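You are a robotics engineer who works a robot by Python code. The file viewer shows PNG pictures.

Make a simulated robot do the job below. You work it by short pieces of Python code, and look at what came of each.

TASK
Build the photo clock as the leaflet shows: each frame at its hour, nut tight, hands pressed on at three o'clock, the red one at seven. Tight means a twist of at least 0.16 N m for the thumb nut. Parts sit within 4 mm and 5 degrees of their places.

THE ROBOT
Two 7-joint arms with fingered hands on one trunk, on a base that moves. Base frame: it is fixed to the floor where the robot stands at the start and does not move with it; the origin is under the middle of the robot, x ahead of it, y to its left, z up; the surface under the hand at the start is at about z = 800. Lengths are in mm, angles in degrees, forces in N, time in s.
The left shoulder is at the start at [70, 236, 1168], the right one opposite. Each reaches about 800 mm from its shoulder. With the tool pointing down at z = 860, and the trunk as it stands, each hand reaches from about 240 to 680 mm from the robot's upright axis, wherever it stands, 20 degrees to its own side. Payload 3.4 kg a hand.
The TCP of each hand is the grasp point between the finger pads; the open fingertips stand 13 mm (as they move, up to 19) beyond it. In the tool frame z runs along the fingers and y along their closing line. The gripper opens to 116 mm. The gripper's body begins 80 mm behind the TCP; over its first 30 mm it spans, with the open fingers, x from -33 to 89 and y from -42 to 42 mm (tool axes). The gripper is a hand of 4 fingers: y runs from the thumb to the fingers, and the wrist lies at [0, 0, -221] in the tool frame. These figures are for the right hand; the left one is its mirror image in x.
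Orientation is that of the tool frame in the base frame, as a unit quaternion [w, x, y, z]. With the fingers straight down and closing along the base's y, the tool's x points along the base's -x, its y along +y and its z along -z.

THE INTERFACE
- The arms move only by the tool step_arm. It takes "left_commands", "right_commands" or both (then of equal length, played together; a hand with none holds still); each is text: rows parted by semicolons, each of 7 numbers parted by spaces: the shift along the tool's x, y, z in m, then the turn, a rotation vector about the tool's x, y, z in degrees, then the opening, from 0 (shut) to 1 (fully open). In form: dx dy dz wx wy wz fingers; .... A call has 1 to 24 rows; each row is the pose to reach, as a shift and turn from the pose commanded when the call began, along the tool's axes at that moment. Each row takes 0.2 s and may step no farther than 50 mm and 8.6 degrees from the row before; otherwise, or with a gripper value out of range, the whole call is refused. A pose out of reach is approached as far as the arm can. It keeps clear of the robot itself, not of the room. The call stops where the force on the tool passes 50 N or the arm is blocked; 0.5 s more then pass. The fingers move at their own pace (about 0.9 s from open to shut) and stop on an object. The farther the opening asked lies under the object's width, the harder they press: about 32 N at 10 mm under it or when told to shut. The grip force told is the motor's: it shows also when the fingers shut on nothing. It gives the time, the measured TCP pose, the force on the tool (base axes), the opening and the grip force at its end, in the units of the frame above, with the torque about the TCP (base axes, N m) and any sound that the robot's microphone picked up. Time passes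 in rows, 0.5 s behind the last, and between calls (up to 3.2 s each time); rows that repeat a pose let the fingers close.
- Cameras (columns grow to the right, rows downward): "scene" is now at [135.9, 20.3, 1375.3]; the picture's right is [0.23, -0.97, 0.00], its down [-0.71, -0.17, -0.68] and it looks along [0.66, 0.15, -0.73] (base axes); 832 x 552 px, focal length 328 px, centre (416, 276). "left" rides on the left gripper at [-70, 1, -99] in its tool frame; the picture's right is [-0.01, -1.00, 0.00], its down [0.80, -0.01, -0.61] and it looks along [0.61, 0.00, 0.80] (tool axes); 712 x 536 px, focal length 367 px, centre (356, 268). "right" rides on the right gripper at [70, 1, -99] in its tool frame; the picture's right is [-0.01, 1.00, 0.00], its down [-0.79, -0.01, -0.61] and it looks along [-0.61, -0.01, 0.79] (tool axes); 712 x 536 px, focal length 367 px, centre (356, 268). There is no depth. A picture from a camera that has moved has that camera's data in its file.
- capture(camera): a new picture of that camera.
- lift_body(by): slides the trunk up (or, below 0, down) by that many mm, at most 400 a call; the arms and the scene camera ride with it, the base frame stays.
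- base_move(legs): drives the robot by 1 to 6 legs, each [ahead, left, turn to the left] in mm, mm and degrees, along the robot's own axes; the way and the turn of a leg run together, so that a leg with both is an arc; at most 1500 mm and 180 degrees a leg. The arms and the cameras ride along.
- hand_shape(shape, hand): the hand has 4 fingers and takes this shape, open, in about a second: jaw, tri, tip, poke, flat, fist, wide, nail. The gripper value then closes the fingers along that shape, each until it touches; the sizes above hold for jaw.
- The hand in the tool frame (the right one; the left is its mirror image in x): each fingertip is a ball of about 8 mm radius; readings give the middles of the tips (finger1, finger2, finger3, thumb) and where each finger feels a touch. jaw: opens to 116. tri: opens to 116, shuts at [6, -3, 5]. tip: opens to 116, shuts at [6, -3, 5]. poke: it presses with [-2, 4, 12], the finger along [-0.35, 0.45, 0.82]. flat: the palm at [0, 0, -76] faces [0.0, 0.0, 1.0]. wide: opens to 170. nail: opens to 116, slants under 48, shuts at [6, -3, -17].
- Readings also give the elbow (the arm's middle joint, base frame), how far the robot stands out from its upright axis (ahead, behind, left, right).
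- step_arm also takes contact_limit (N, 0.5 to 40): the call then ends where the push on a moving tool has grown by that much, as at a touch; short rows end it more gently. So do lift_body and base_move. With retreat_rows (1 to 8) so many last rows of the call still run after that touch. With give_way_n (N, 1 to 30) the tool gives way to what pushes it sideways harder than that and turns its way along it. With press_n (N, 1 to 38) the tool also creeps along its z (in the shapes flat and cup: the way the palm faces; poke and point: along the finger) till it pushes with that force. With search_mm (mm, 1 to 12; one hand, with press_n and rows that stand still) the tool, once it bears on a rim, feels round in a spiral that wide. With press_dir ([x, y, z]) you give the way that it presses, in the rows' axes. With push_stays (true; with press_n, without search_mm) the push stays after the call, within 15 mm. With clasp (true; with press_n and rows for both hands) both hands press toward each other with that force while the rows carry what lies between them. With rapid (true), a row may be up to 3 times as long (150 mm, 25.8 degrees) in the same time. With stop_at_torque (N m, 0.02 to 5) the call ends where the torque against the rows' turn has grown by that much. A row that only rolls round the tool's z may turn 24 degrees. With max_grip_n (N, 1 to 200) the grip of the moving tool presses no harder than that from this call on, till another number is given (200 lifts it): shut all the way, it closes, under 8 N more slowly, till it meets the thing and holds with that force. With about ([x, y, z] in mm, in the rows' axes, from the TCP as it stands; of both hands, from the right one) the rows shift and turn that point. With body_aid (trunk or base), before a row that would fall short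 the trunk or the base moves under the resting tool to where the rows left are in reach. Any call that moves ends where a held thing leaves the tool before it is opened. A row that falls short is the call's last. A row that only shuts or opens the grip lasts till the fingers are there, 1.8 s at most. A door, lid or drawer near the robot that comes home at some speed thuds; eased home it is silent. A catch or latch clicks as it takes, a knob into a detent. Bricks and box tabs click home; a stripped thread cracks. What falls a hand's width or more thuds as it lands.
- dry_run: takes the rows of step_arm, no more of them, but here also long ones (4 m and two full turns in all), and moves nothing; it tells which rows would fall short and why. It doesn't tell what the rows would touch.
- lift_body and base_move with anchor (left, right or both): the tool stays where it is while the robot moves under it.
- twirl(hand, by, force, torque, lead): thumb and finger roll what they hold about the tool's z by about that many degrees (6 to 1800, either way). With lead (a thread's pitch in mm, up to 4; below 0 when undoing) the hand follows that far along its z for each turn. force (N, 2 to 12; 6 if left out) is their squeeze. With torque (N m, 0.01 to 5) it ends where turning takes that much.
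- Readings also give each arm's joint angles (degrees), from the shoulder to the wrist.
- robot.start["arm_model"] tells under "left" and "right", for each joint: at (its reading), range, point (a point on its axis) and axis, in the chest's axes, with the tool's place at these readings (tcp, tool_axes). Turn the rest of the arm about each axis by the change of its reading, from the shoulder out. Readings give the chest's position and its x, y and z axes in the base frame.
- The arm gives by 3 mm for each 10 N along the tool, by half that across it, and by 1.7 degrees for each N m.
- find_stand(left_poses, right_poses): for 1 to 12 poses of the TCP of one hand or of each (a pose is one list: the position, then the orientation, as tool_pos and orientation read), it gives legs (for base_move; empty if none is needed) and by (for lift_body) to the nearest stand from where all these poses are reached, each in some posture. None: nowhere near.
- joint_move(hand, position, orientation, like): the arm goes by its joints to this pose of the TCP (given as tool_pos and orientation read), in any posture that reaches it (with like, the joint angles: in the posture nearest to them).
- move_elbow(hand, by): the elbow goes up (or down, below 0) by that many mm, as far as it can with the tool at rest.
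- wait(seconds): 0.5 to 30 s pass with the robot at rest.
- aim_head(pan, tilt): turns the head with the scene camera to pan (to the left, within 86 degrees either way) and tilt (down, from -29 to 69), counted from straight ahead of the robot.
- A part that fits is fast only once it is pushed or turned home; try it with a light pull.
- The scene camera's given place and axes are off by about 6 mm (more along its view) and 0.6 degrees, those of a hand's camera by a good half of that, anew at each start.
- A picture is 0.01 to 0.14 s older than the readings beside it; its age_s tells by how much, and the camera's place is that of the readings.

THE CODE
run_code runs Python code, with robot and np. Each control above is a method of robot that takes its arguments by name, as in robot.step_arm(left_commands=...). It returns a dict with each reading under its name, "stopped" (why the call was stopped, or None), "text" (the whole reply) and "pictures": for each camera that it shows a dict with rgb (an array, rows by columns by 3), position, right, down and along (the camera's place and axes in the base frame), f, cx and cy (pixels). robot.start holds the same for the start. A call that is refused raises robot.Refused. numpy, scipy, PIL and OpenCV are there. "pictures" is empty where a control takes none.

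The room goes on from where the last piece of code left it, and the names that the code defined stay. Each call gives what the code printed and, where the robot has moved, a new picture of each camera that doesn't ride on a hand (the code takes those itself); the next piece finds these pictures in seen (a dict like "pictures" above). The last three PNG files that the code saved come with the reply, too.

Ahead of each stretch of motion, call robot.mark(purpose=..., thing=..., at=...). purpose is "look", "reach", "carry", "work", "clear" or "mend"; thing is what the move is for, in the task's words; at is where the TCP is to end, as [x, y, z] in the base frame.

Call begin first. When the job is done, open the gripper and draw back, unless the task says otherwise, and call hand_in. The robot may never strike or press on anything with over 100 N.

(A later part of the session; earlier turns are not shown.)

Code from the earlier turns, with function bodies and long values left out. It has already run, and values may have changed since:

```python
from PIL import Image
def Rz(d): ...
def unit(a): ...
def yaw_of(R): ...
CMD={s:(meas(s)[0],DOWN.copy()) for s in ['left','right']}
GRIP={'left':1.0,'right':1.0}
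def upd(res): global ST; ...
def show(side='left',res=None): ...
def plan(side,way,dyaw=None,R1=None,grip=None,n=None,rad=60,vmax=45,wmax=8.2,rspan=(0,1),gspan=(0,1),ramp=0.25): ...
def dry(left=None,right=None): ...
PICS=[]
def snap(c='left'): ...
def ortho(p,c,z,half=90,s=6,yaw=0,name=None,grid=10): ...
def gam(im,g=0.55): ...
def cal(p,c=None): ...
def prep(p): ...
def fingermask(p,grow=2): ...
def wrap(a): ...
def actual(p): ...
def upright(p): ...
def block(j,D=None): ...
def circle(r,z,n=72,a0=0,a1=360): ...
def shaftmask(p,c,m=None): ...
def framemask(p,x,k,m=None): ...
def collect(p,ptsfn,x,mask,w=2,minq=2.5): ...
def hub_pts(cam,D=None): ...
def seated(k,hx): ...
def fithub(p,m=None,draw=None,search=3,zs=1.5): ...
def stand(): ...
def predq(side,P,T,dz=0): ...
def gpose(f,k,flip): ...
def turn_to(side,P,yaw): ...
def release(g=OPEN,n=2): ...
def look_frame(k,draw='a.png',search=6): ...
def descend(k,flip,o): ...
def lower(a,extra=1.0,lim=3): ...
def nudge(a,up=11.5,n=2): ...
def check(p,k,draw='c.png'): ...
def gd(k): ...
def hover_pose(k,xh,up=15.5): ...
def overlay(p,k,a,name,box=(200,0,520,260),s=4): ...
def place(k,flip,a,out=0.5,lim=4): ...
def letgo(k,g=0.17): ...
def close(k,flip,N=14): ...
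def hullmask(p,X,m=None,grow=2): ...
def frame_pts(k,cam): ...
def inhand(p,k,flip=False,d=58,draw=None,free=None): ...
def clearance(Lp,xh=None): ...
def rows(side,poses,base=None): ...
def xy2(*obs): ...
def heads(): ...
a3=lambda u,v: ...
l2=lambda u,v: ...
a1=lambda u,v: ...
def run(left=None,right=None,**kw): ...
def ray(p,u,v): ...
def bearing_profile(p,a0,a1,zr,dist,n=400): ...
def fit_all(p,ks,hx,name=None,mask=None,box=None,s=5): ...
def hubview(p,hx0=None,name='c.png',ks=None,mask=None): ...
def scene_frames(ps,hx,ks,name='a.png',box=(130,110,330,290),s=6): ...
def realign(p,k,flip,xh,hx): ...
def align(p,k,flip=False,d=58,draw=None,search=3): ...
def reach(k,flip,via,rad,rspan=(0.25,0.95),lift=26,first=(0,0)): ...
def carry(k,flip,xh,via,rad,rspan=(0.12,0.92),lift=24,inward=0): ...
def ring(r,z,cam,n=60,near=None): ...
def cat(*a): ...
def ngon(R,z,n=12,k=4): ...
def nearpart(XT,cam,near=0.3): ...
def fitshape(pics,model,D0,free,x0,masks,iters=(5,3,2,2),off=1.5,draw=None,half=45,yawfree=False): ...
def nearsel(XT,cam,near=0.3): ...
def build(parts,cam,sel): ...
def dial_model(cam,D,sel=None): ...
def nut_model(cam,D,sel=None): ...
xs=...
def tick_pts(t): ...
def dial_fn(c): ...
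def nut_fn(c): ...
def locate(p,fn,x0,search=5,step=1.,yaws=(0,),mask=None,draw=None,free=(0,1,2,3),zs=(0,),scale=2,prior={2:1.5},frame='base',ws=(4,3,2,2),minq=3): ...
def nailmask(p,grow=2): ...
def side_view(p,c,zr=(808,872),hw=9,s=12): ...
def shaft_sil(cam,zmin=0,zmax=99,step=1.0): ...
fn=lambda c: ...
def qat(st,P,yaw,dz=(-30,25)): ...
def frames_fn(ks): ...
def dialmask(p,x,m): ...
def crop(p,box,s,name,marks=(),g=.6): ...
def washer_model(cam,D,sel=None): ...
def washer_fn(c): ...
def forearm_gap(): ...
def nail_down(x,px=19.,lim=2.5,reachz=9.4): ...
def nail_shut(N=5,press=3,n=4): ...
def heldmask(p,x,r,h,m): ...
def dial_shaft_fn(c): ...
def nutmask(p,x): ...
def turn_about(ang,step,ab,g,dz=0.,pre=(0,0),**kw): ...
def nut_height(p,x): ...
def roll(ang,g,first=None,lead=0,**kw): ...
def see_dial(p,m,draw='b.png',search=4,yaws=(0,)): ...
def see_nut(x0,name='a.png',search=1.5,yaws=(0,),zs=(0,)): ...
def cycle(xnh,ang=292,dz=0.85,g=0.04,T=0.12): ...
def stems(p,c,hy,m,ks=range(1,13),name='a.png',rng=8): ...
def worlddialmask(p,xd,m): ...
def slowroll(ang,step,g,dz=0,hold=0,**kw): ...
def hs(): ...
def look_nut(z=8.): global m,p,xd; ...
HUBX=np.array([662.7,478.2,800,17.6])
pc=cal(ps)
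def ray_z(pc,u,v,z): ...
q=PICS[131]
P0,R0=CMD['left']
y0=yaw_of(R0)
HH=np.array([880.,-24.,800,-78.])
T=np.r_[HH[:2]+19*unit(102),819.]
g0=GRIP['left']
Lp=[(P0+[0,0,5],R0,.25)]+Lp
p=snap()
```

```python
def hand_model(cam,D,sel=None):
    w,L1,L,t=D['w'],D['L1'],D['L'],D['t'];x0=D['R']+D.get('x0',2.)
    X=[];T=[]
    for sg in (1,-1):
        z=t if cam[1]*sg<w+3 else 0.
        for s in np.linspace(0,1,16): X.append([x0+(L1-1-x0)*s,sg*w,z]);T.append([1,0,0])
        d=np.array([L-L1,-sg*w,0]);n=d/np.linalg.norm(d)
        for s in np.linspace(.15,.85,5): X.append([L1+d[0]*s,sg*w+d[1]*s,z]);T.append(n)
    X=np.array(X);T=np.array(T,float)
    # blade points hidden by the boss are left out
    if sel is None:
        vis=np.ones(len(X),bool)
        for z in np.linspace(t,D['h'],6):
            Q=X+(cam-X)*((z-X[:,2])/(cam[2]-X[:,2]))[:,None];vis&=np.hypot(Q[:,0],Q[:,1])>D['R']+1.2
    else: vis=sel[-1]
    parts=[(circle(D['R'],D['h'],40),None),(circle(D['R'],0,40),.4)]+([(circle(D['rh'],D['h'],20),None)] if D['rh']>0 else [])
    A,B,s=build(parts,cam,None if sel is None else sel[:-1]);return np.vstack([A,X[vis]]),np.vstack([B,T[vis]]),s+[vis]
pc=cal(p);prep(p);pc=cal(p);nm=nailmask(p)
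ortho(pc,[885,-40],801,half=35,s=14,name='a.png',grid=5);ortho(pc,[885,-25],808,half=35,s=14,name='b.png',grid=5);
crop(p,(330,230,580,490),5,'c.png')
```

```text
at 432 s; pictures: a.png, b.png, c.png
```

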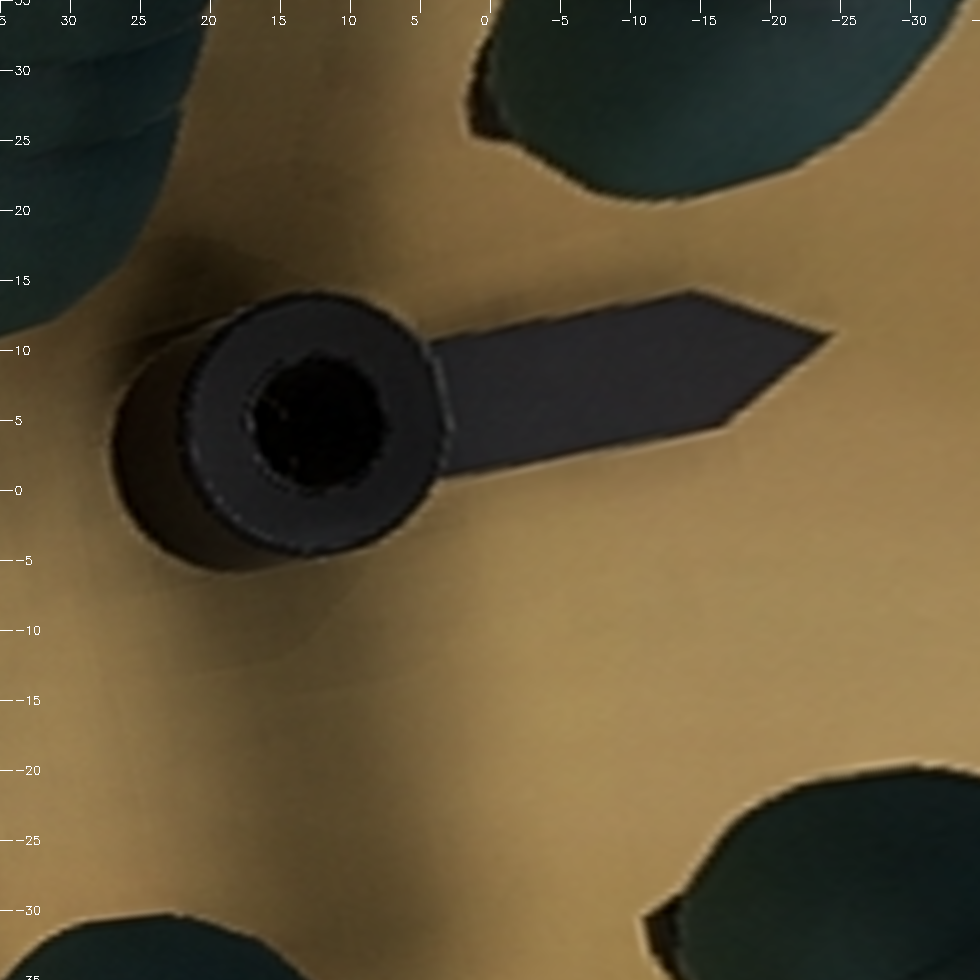

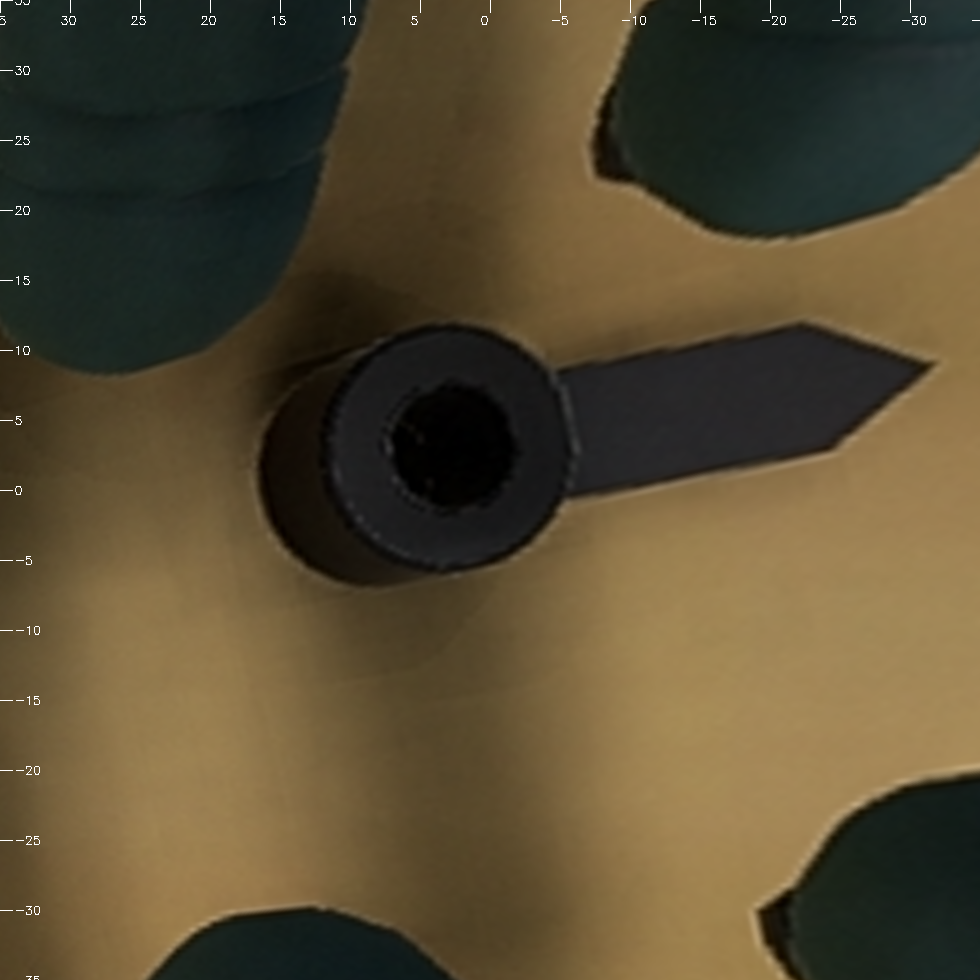

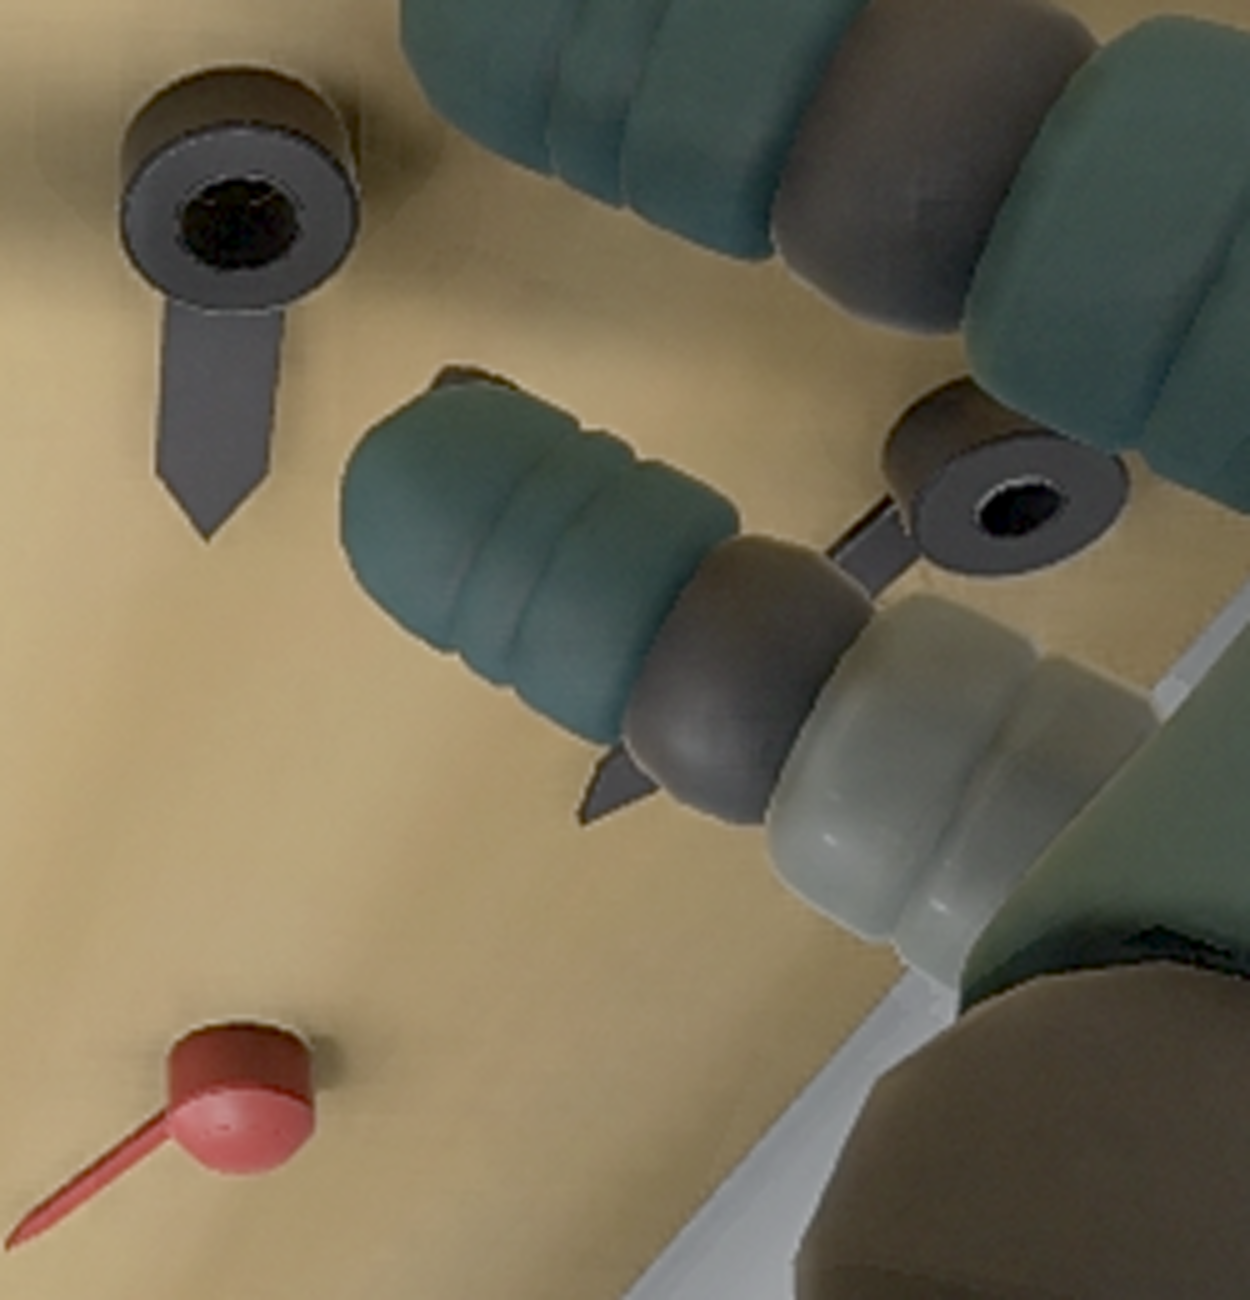

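```python
DH=dict(R=9.,h=9.,rh=4.5,w=4.7,L1=33.,L=42.,t=2.)
x,i=locate(p,lambda c:hand_model(c,DH)[:2],[888,-22,800,-79],search=3,yaws=(-2,0,2),mask=nm);print(x,i)
DH,xs=fitshape([pc],hand_model,DH,['R','h','rh','w','L1','L'],x[:4],[nm],draw='a.png',half=35,yawfree=True);HH=xs[0]
DM=dict(DH,rh=3.5,w=3.5,L1=53.,L=62.)
print('m',ray_z(pc,330+1020/5,230+510/5,809).round(1),ray_z(pc,330+582/5,230+825/5,802).round(1))
print('r',ray_z(pc,330+242/5,230+1122/5,809).round(1),ray_z(pc,330+7/5,230+1248/5,802).round(1))
print('table edge',ray_z(pc,330+1250/5,230+572/5,800).round(1),ray_z(pc,330+625/5,230+1300/5,800).round(1),ray_z(pc,711,196,800).round(1))
print(actual(p)[0],yaw_of(actual(p)[1]))
```

```text
[889.01 -25.36 795.2  -78.23   0.     0.  ] (100, 0.36)
Traceback (most recent call last):
  File "code215", line 3, in <module>
    DH,xs=fitshape([pc],hand_model,DH,['R','h','rh','w','L1','L'],x[:4],[nm],draw='a.png',half=35,yawfree=True);HH=xs[0]
          ~~~~~~~~^^^^^^^^^^^^^^^^^^^^^^^^^^^^^^^^^^^^^^^^^^^^^^^^^^^^^^^^^^^^^^^^^^^^^^^^^^^^^^^^^^^^^^^^^^^^^
  File "code140", line 28, in fitshape
    s=least_squares(f,np.r_[[D[k] for k in free],xs[0][3],np.concatenate([x[:3] for x in xs])],loss='cauchy',f_scale=max(.5,w/4))
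  File "code140", line 26, in f
    r.append(((proj(p,X[ok]@R.T+t)-e[ok])*n[ok]).sum(1)*wt[ok])
                      ~^^^^
IndexError: boolean index did not match indexed array along axis 0; size of axis is 87 but size of corresponding boolean axis is 107
at 432 s; pictures: none, as the robot has not moved
```

```python
def hand_model(cam,D,sel=None):
    w,L1,L,t=D['w'],D['L1'],D['L'],D['t'];x0=11.
    X=[];T=[]
    for sg in (1,-1):
        z=t if cam[1]*sg<8 else 0.
        for s in np.linspace(0,1,16): X.append([x0+(L1-1-x0)*s,sg*w,z]);T.append([1,0,0])
        d=np.array([L-L1,-sg*w,0]);n=d/np.linalg.norm(d)
        for s in np.linspace(.15,.85,5): X.append([L1+d[0]*s,sg*w+d[1]*s,z]);T.append(n)
    X=np.array(X);T=np.array(T,float)
    if sel is None:
        vis=np.ones(len(X),bool)
        for z in np.linspace(t,D['h'],6):
            Q=X+(cam-X)*((z-X[:,2])/(cam[2]-X[:,2]))[:,None];vis&=np.hypot(Q[:,0],Q[:,1])>D['R']+1.2
    else: vis=sel[-1]
    parts=[(circle(D['R'],D['h'],40),None),(circle(D['R'],0,40),.4)]+([(circle(D['rh'],D['h'],20),None)] if D['hole'] else [])
    A,B,s=build(parts,cam,None if sel is None else sel[:-1]);return np.vstack([A,X[vis]]),np.vstack([B,T[vis]]),s+[vis]
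DH=dict(R=8.8,h=8.7,rh=4.4,w=4.7,L1=33.,L=42.,t=2.,hole=1)
x,i=locate(p,lambda c:hand_model(c,DH)[:2],[888,-22,800,-79],search=2,yaws=(-2,0,2),mask=nm,free=(0,1,3));print(x,i)
DH,xs=fitshape([pc],hand_model,DH,['R','h','rh','w','L1','L'],x[:4],[nm],iters=(3,2,2),draw='a.png',half=35,yawfree=True);HH=xs[0]
print('m',ray_z(pc,330+1020/5,230+510/5,809).round(1),ray_z(pc,330+582/5,230+825/5,802).round(1))
print('r',ray_z(pc,330+242/5,230+1122/5,809).round(1),ray_z(pc,330+7/5,230+1248/5,802).round(1))
print('table edge',ray_z(pc,330+1250/5,230+572/5,800).round(1),ray_z(pc,330+625/5,230+1300/5,800).round(1),ray_z(pc,711,196,800).round(1))
print(actual(p)[0],yaw_of(actual(p)[1]))
```

```text
[887.94 -21.91 800.   -79.11   0.     0.  ] (103, 0.42)
{'R': 8.72, 'h': 8.03, 'rh': 4.33, 'w': 4.92, 'L1': 34.49, 'L': 43.5, 't': 2.0, 'hole': 1.0} [[888.1, -22.3, 800.0, -79.5]] [110] 0.17
m [958.8 -37.2 809. ] [944.7 -97.8 802. ]
r [ 922.  -154.4  809. ] [ 903.1 -211.3  802. ]
table edge [992.2 -48.7 800. ] [ 995.7 -213.6  800. ] [991.8  29.  800. ]
[874.9   -6.97 818.82] 101.73577192178472
at 432 s; pictures: a.png
```

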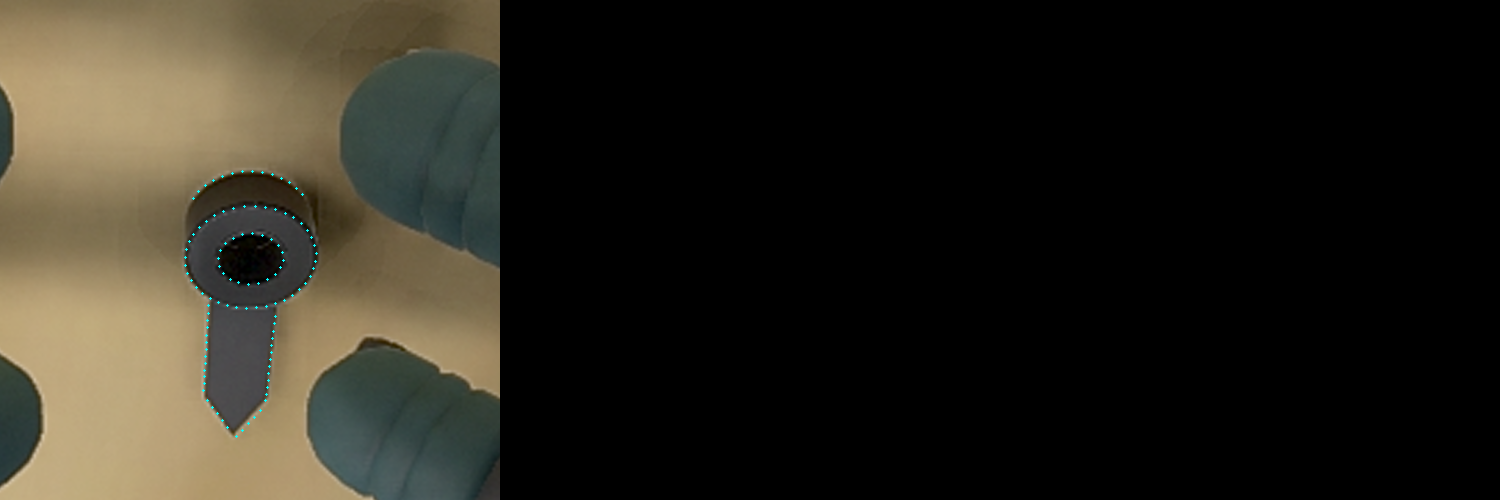

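```python
robot.mark(purpose='reach',thing='short black hour hand',at=[884.2,-3.7,791.8])
res=nail_down(HH);hs()
p=snap();PH2=p;nm=nailmask(p)
def held(p,D,x0,**kw):
    a=dict(search=2,step=.5,yaws=(-3,0,3),zs=(-1,0,1),mask=nailmask(p),frame='tool',prior={2:1.5},draw='a.png',scale=3);a.update(kw)
    return locate(p,lambda c:hand_model(c,D)[:2],x0,**a)
x,i=held(p,DH,[-19,0,8.2,179]);print(x,i)
crop(p,(270,230,440,420),6,'b.png')
```

```text
STOPPED stopped in row 7 (left hand): the force on the tool changed by as much as was asked; the commanded pose now lies on the row's line, as far along as the tool got
t 435.1 touch [[-20.9, 20.8, -7.3], None, [16.4, -20.6, -7.7], None] tips [[-19.0, 22.8, -17.9], [19.0, 23.2, -18.1], [19.4, -22.1, -16.4], [-18.7, -22.5, -18.2]] w 29.7 g 0.1 F [-1.2, -0.9, 1.7] T [0.01, 0.02, 0.02] pos [882.9, -3.0, 791.9] yaw 101.70
[-19.83   0.92   8.12 178.96   0.     0.  ] (107, 0.26)
at 435 s; pictures: scene, a.png, b.png
```

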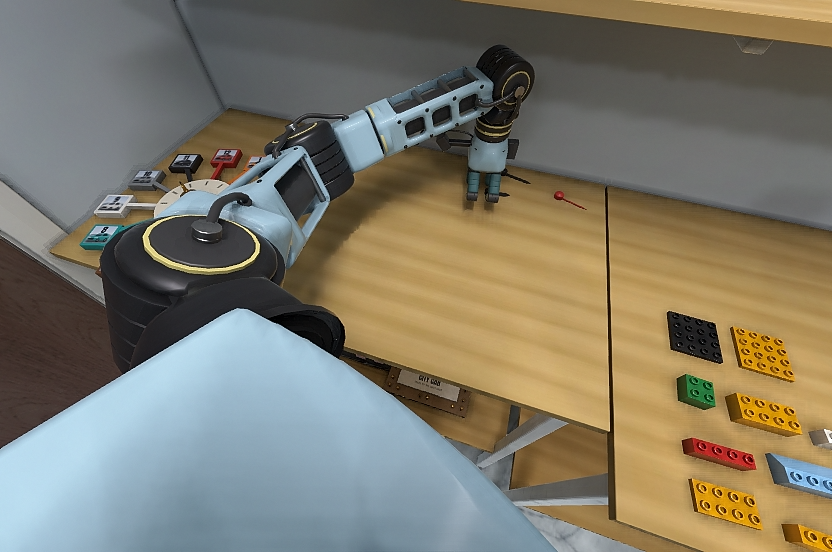

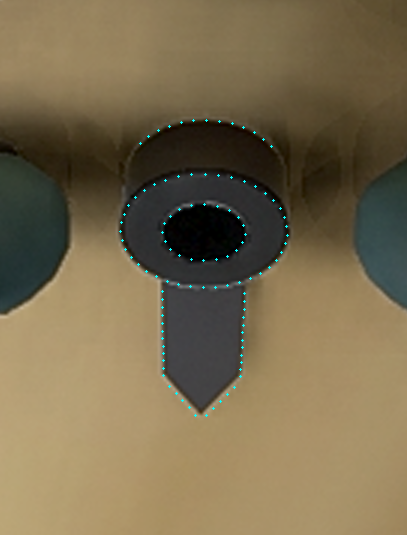

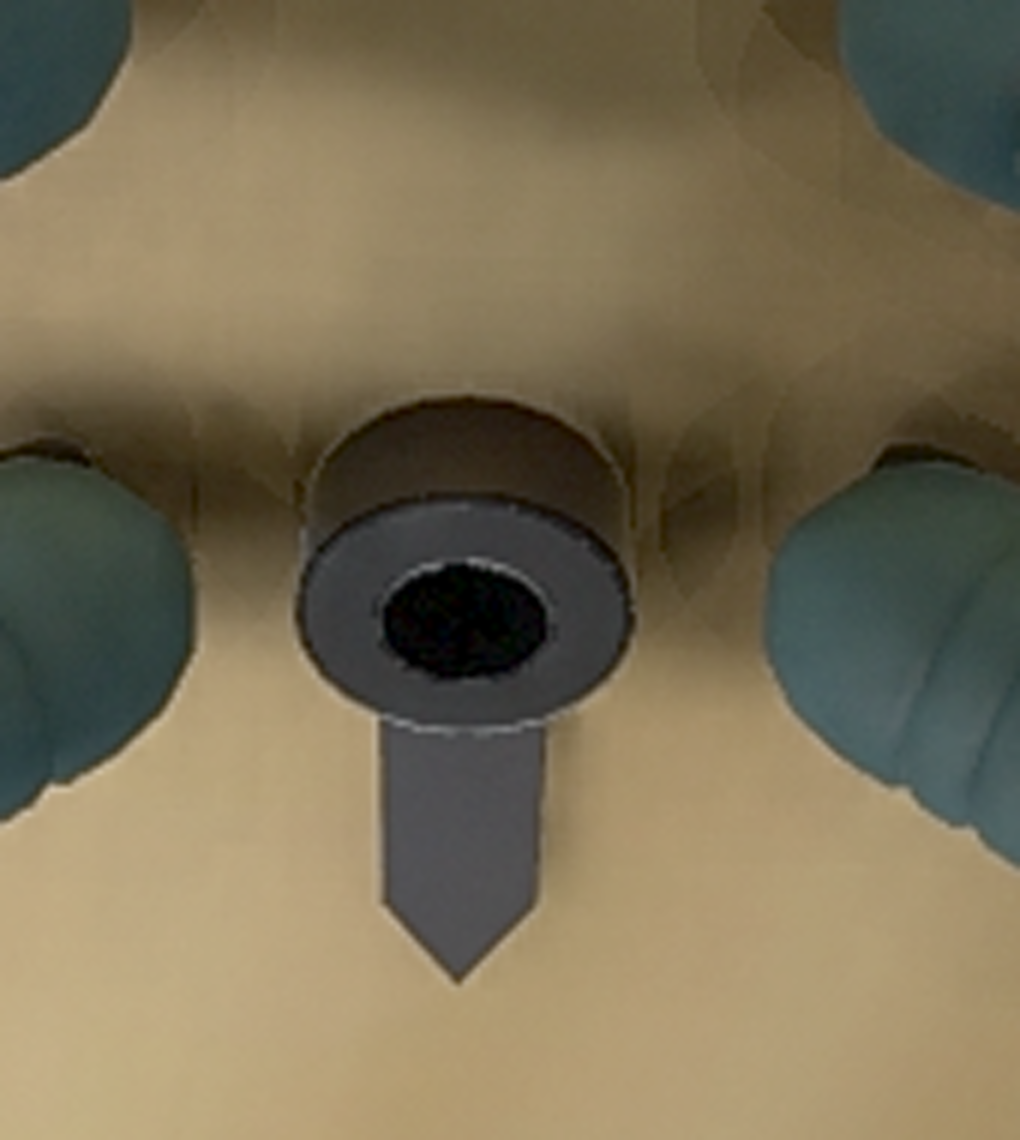

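```python
res=nail_shut(N=7,press=3,n=4);hs()
robot.mark(purpose='carry',thing='short black hour hand',at=[657.,496.,840.])
P0,R0=CMD['left']
res=run([(P0+[0,0,z],R0,0.) for z in (4,12,20)]);hs()
p=snap();xh,i=held(p,DH,[-19.5,0,8.2,179],free=(0,1,2,3,4,5),prior={2:1.,4:3,5:3});print(xh,i)
crop(p,(270,230,440,420),6,'b.png')
```

```text
STOPPED stopped in row 2 (left hand): the held thing left the tool; the commanded pose is now the measured one
t 437.6 touch [None, [21.1, 9.5, -17.7], [20.6, -7.9, -16.9], None] tips [[-19.7, 6.8, -17.8], [19.2, 13.2, -17.9], [18.9, -14.3, -18.0], [-19.7, -5.8, -19.1]] w 2.0 g 6.3 F [-0.1, 0.1, -0.3] T [0.03, 0.01, 0.05] pos [883.0, -4.3, 790.8] yaw 101.70
t 438.9 touch [None, [21.1, 9.9, -17.5], [20.9, -7.8, -16.4], None] tips [[-19.7, 6.8, -17.8], [19.2, 13.2, -17.9], [18.9, -14.3, -18.0], [-19.7, -5.8, -19.1]] w 2.1 g 7.0 F [-0.1, 0.4, -0.7] T [0.0, 0.0, -0.01] pos [881.6, -3.1, 811.2] yaw 101.70
[-21.38   0.08   8.73 178.49   1.94   0.05] (78, 0.24)
at 439 s; pictures: scene, a.png, b.png
```

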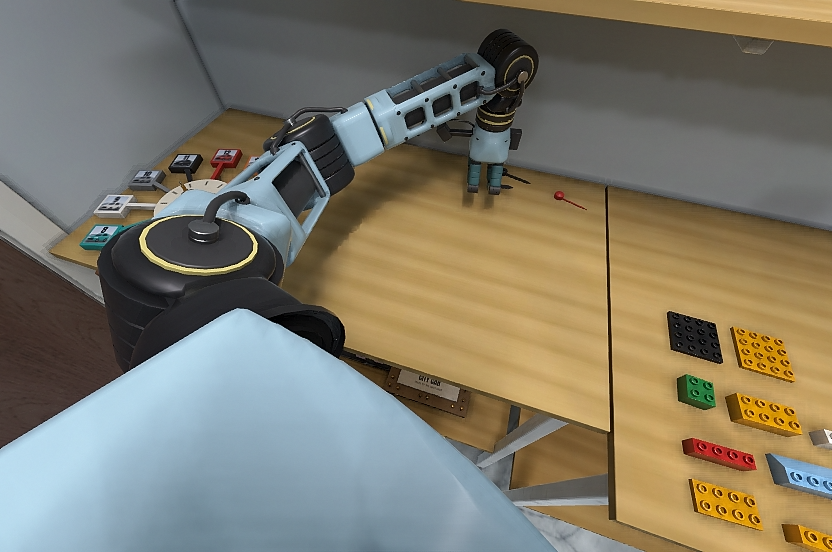

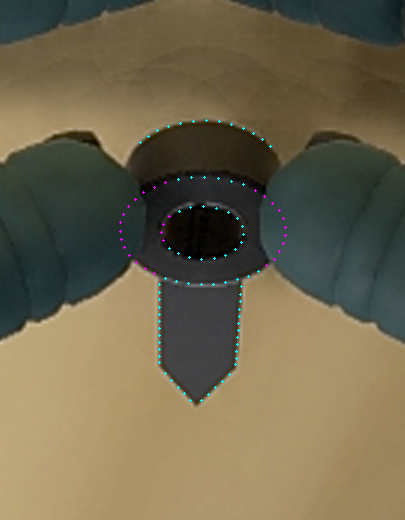

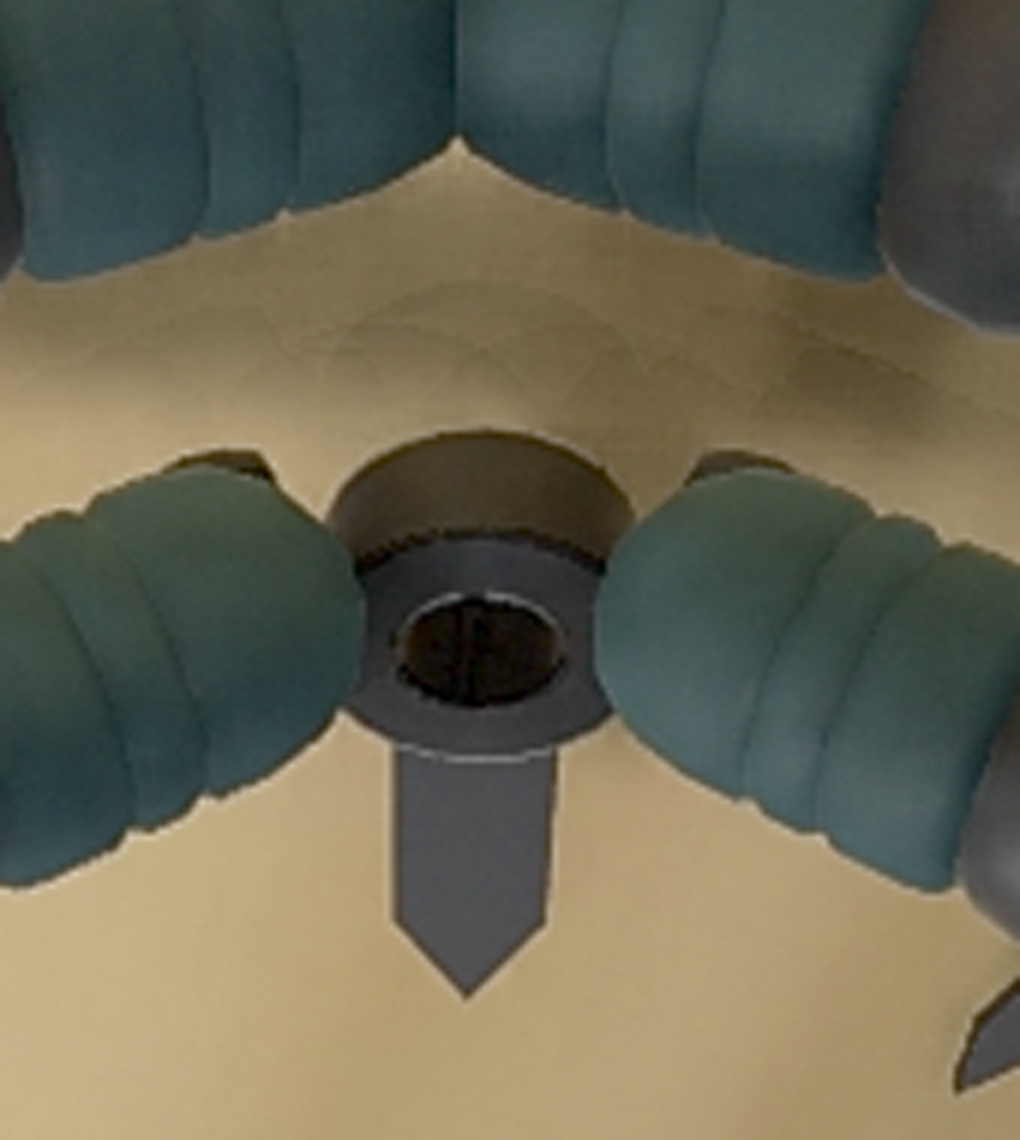

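```python
def over(xh,ydir,zb,c=None):
    c=HUBX[:2] if c is None else c;y=ydir-xh[3];return np.r_[c-(Rz(y)@np.r_[xh[:2],0])[:2],zb-xh[2]],wrap(y)
T,y1=over(xh,17.6-90,871.);print(T,y1)
P0,R0=CMD['left']
Lp=plan('left',[np.r_[P0[:2]+unit(114)*40,824],[800,180,828],[735,325,839],[702,398,868],T+[0,0,3],T],dyaw=wrap(y1-yaw_of(R0)),rad=30,vmax=40,rspan=(0.1,0.8))
print(np.array([np.r_[a[0],yaw_of(a[1])] for a in Lp]).round(1),clearance(Lp));print(dry(left=Lp))
robot.mark(purpose='carry',thing='short black hour hand',at=[float(T[0]),float(T[1]),831.])
res=run(Lp);hs();show('left')
p=snap();Image.fromarray(gam(p['rgb'],.7)).resize((1424,1072),Image.BICUBIC).save('c.png')
xh,i=held(p,DH,xh,search=1,free=(0,1,2,3,4,5),prior={2:.5,4:3,5:3});print(xh,i)
```

```text
[655.78 498.42 862.27] 109.11118396808592
[[881.2   7.1 814.1 102. ]
 [872.3  26.9 820.2 102.1]
 [858.9  55.8 824.5 102.5]
 [842.7  89.9 825.5 103.2]
 [825.9 125.3 826.5 103.8]
 [809.1 160.8 827.5 104.5]
 [792.7 196.4 829.3 105.1]
 [776.7 232.1 832.  105.8]
 [760.6 267.8 834.7 106.4]
 [744.6 303.5 837.5 107.1]
 [728.8 338.6 844.9 107.7]
 [713.6 372.4 857.8 108.4]
 [697.8 407.1 866.5 109. ]
 [682.1 441.2 866.8 109.1]
 [668.8 470.1 866.  109.1]
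 [659.6 490.2 865.  109.1]
 [655.8 498.4 862.3 109.1]] ('shaft 1 shelf 20 ymax 592', np.float64(0.625480227502325))
every row is in reach
left fingertips at the last pose, as now bent (base frame): [[643.0, 515.0, 877.0], [649.0, 477.0, 878.0], [675.0, 486.0, 878.0], [655.0, 519.0, 877.0]]
t 442.8 touch None tips [[-18.9, 5.7, -17.0], [18.6, 8.1, -21.3], [19.0, -6.7, -20.6], [-19.3, -4.8, -17.6]] w 0.0 g 7.3 F [0.4, -0.3, -0.5] T [0.02, 0.03, -0.03] pos [658.4, 497.8, 860.1] yaw 108.80
t 442.8 stopped: None | pos [658.4 497.8 860.1] yaw 108.80 tilt 0.47 F [0.4, -0.3, -0.5] T [0.02, 0.03, -0.03] w 0.0 g 7.3
   q [57.7, 140.3, -81.7, 94.9, -65.7, 75.4, 2.0] elbow [379.2, 385.6, 1143.7] chest [241.7, -31.7, 1040.4] tips [[-18.9, 5.7, -17.0], [18.6, 8.1, -21.3], [19.0, -6.7, -20.6], [-19.3, -4.8, -17.6]]
    {"left joints allow a turn about the tool's z of": [180.0, -250.0]}
[-22.14  -0.98   9.72 179.67   1.44   0.06] (18, 0.2)
at 443 s; pictures: scene, c.png, a.png
```

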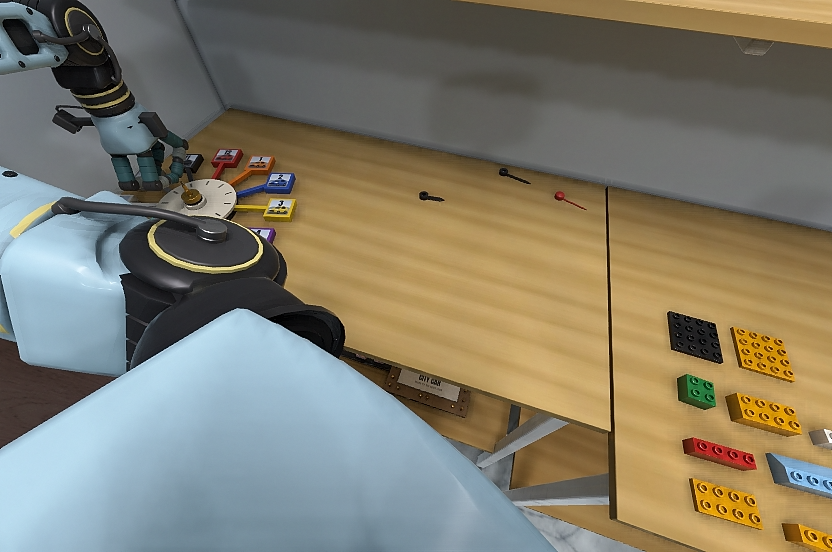

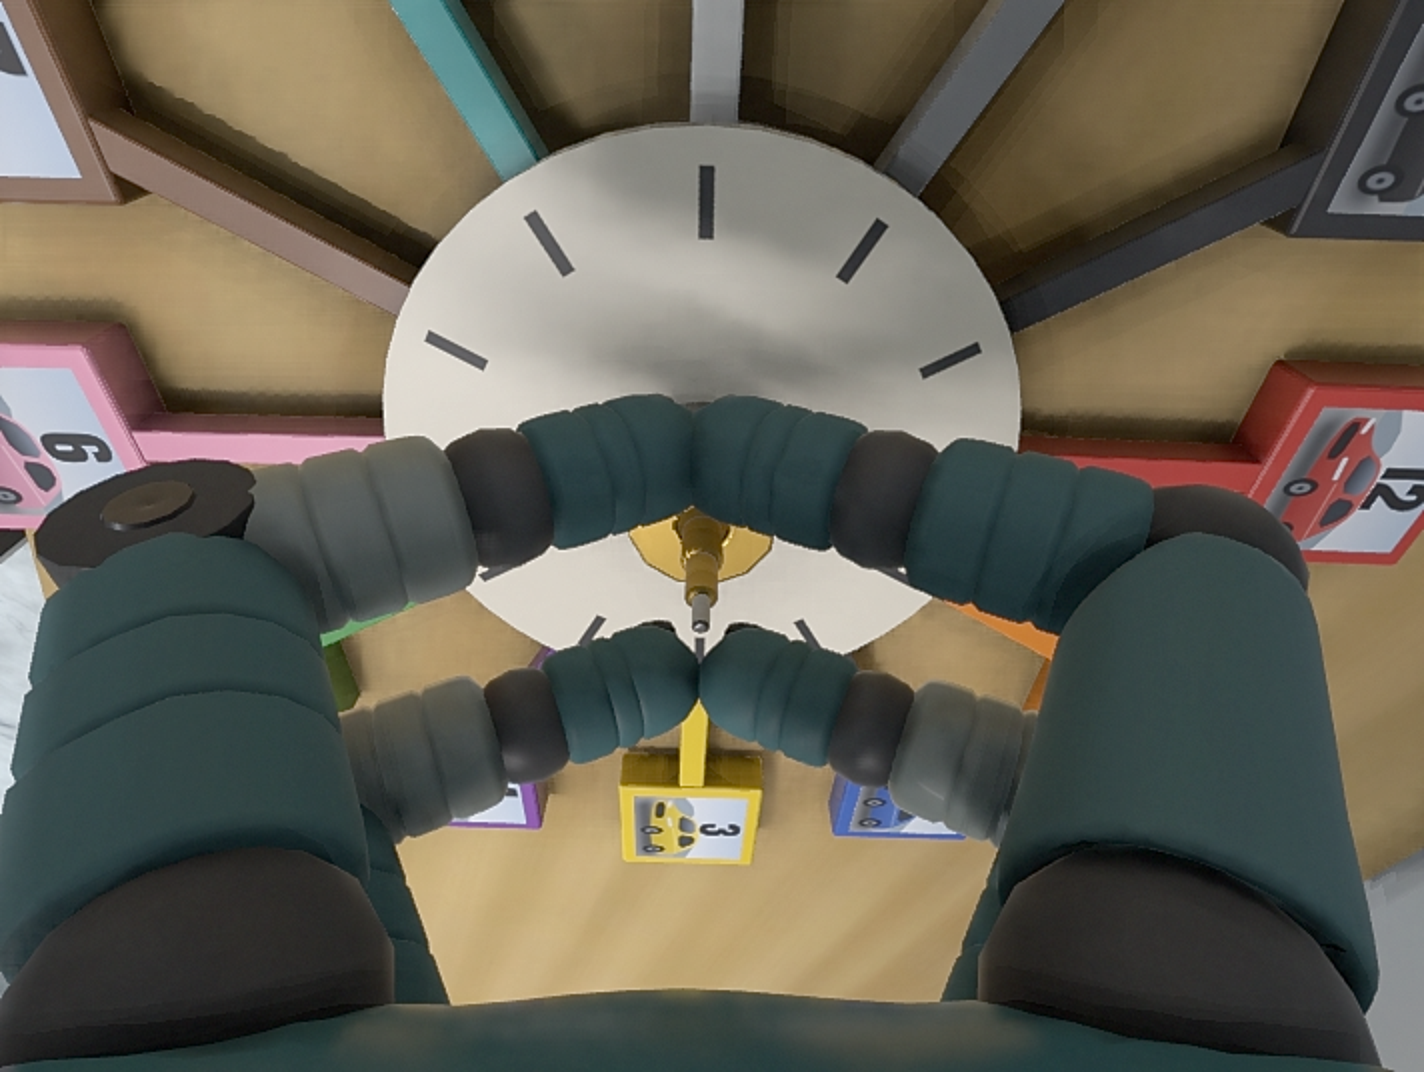

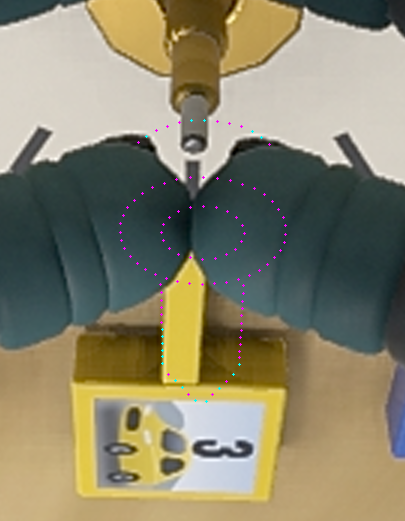

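```python
print([k for k in res if k not in robot.start and k not in('pictures','text')], res['text'][-400:])
ims=[snap('scene') for i in range(6)];ps=dict(ims[0]);ps['rgb']=np.mean([q['rgb'].astype(float) for q in ims],0).round().astype(np.uint8)
crop(ps,(405,180,465,215),20,'a.png');pcs=cal(ps)
x,i=locate(ps,lambda c:hand_model(c,DH)[:2],np.r_[ray_z(pcs,425,196,804)[:2],800,-80],search=4,yaws=np.arange(-20,21,4),free=(0,1,3),ws=(1.5,1,1),draw='b.png',scale=8,minq=1.5);print(x,i);HH2=x
# the same picture also gives the clock as seen from the hover
nm=nailmask(p);xd=see_dial(p,nm,draw=None,search=3,yaws=(-1,0,1));o=stems(p,np.r_[xd[:2],800],17.6,nm,rng=3,name='c.png')
```

```text
["left joints allow a turn about the tool's z of"] 3.1, 144.4]
right_elbow: [95.0, -531.8, 1075.6]
left joints allow a turn about the tool's z of: [180.0, -250.0]
trunk travel left (down, up): [-547.0, 393.0]
robot x, y, heading: [239.6, -33.0, -29.7]
stands out: [387.0, 263.0, 737.0, 569.0]
chest position: [241.7, -31.7, 1040.4]
chest axes: [[0.8668, -0.4987, -0.0005], [0.4987, 0.8668, -0.0005], [0.0007, 0.0002, 1.0]]
head pan, tilt: [48.0, 54.9]
[832.53  96.09 800.   -84.61   0.     0.  ] (104, 0.26)
dial [662.09 478.26 814.11 -11.85] (143, 0.41)
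1 slot 14.5 head 12.3 own 11.0 n 7
2 slot 21.2 head 23.3 own 24.5 n 23
3 slot 17.8 head 17.1 own 16.8 n 142
4 slot 14.1 head 12.0 own 10.8 n 32
5 slot 18.9 head 20.3 own 21.2 n 9
6 slot 18.6 head 17.9 own 17.5 n 90
7 slot 18.2 head 18.0 own 17.9 n 94
8 slot 17.8 head 17.0 own 16.6 n 38
9 slot 17.5 head 17.0 own 16.7 n 16
10 slot 17.3 head 17.3 own 17.3 n 45
11 slot 17.9 head 17.4 own 17.1 n 89
12 slot 17.0 head 17.1 own 17.1 n 80
at 443 s; pictures: a.png, b.png, c.png
```

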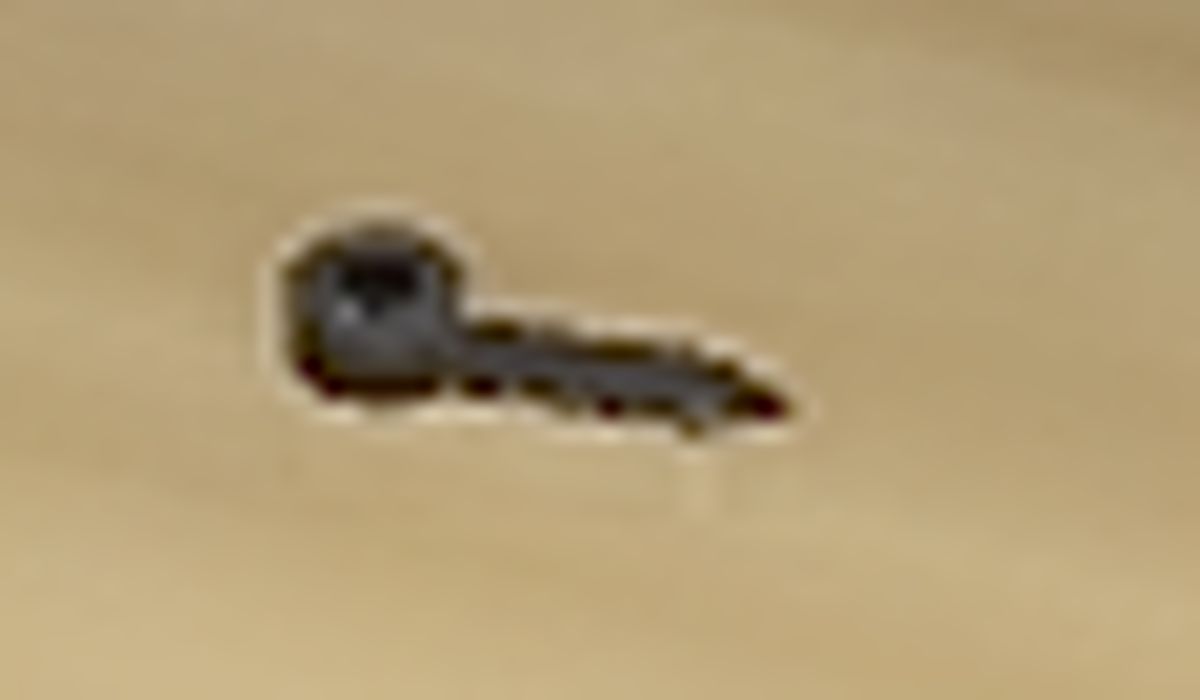

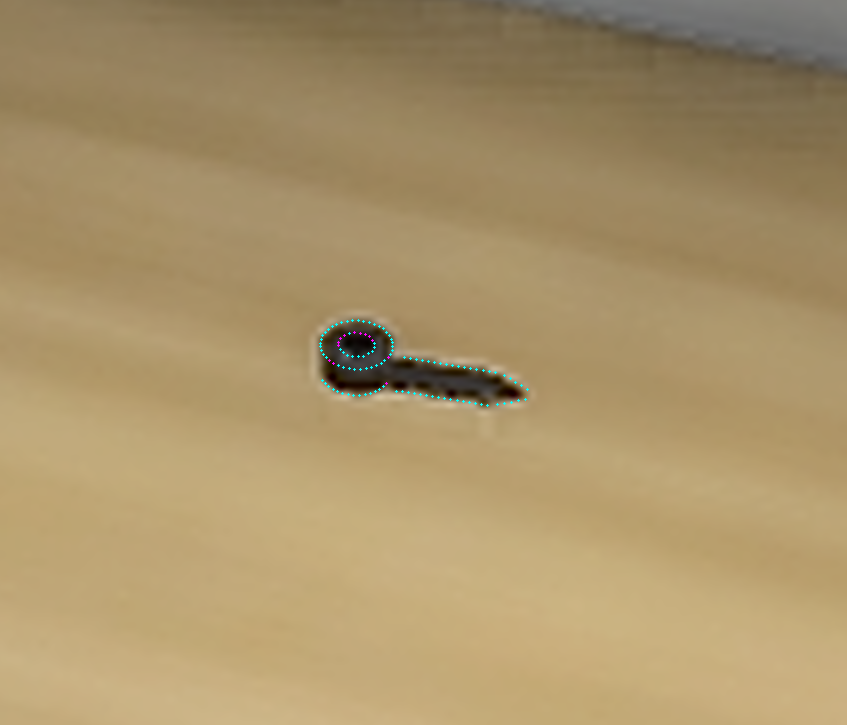

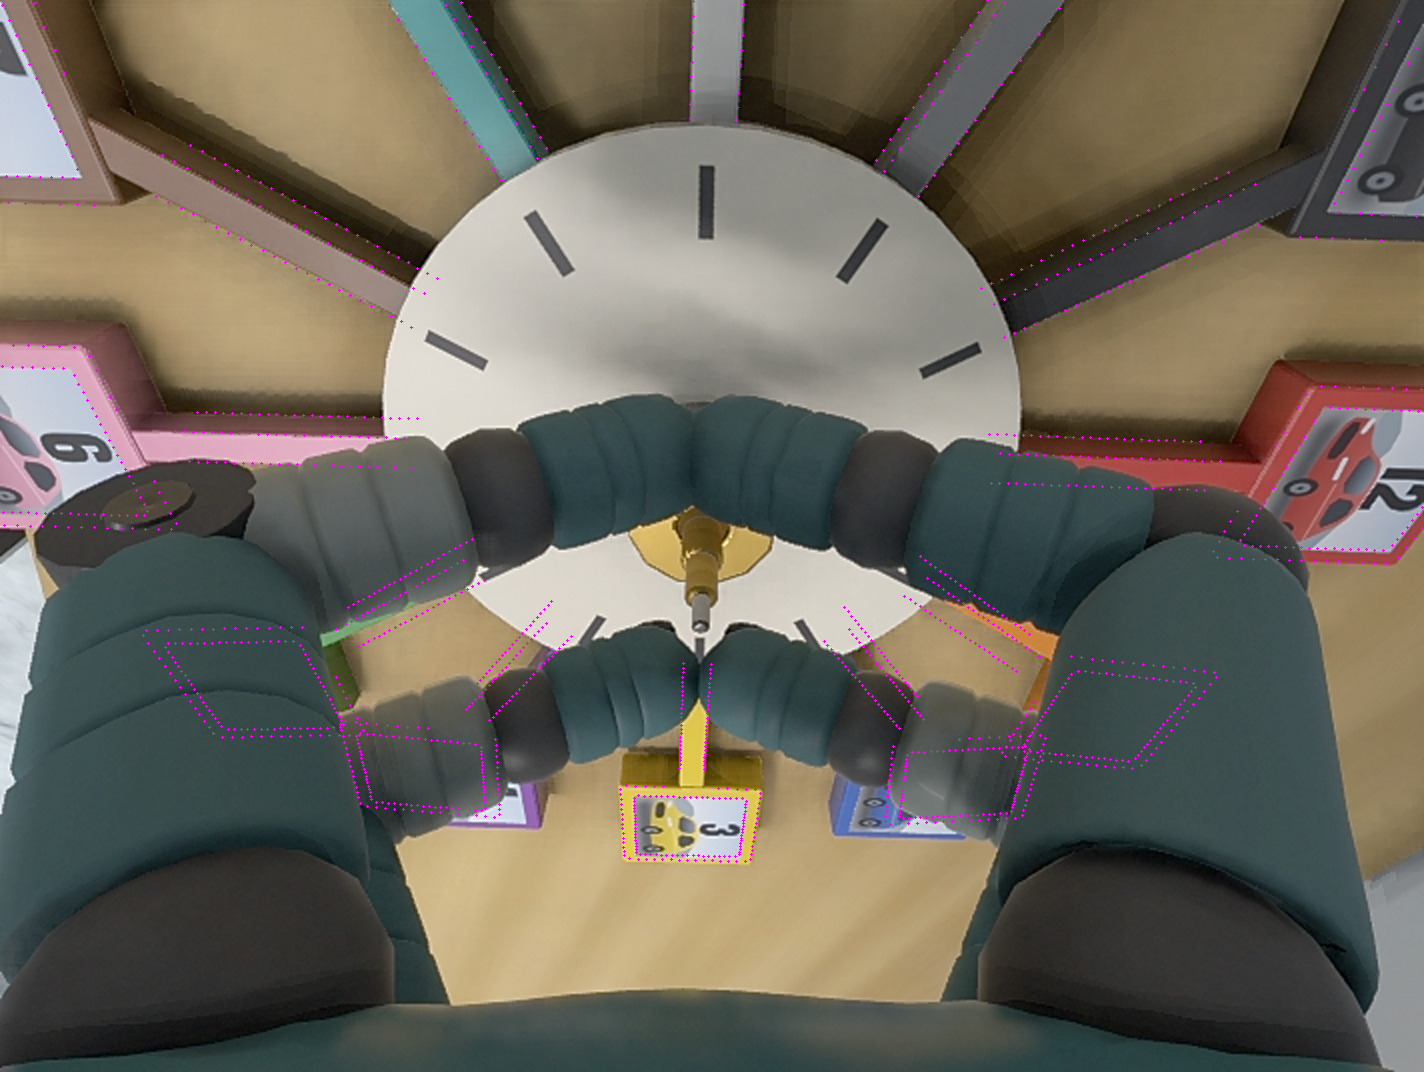

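```python
HH=HH2[:4]+[7,2,0,0];y1=HH[3]+180;T=np.r_[HH[:2]+19*unit(y1),838.]
P0,R0=CMD['left']
Lp=plan('left',[np.r_[P0[:2]+unit(-66)*30,867],[700,400,866],[735,330,841],T],dyaw=wrap(y1-yaw_of(R0)),grip=0.3,rad=30,vmax=45,rspan=(0.2,0.9),gspan=(0.3,0.8))
print(len(Lp),clearance(Lp));print(dry(left=Lp))
robot.mark(purpose='mend',thing='short black hour hand (slipped out; pick it up again)',at=[float(T[0]),float(T[1]),813.])
res=run(Lp);hs()
res=upd(robot.hand_shape(shape='jaw',hand='left'));GRIP['left']=1.0;hs()
p=snap();Image.fromarray(gam(p['rgb'],.7)).resize((1424,1072),Image.BICUBIC).save('b.png')
HH,i=locate(p,lambda c:hand_model(c,DH)[:2],HH,search=6,yaws=(-4,0,4),mask=fingermask(p),draw='a.png',prior={2:1.});print(HH,i,actual(p)[0])
```

```text
12 ('shaft 0 shelf 13 ymax 580', np.float64(0.22188354407636623))
every row is in reach
left fingertips at the last pose, as now bent (base frame): [[828.0, 135.0, 854.0], [830.0, 97.0, 859.0], [844.0, 98.0, 859.0], [839.0, 136.0, 854.0]]
t 445.7 touch None tips [[-18.9, 25.1, -17.2], [19.5, 25.1, -17.2], [18.9, -24.4, -16.5], [-18.9, -25.0, -16.8]] w 33.7 g 0.0 F [0.2, 0.1, 0.9] T [-0.01, 0.0, -0.02] pos [834.2, 115.5, 838.8] yaw 95.43
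t 446.6 touch None tips [[-18.8, 63.9, 5.1], [19.1, 64.5, 4.5], [19.4, -63.9, 5.7], [-19.5, -64.9, 4.3]] w 114.8 g 0.1 F [-1.3, 0.0, -0.3] T [0.03, 0.01, -0.02] pos [834.4, 115.2, 838.7] yaw 95.19
[834.45  97.82 799.29 -83.28   0.     0.  ] (111, 0.27) [836.56 116.09 836.52]
at 447 s; pictures: scene, b.png, a.png
```

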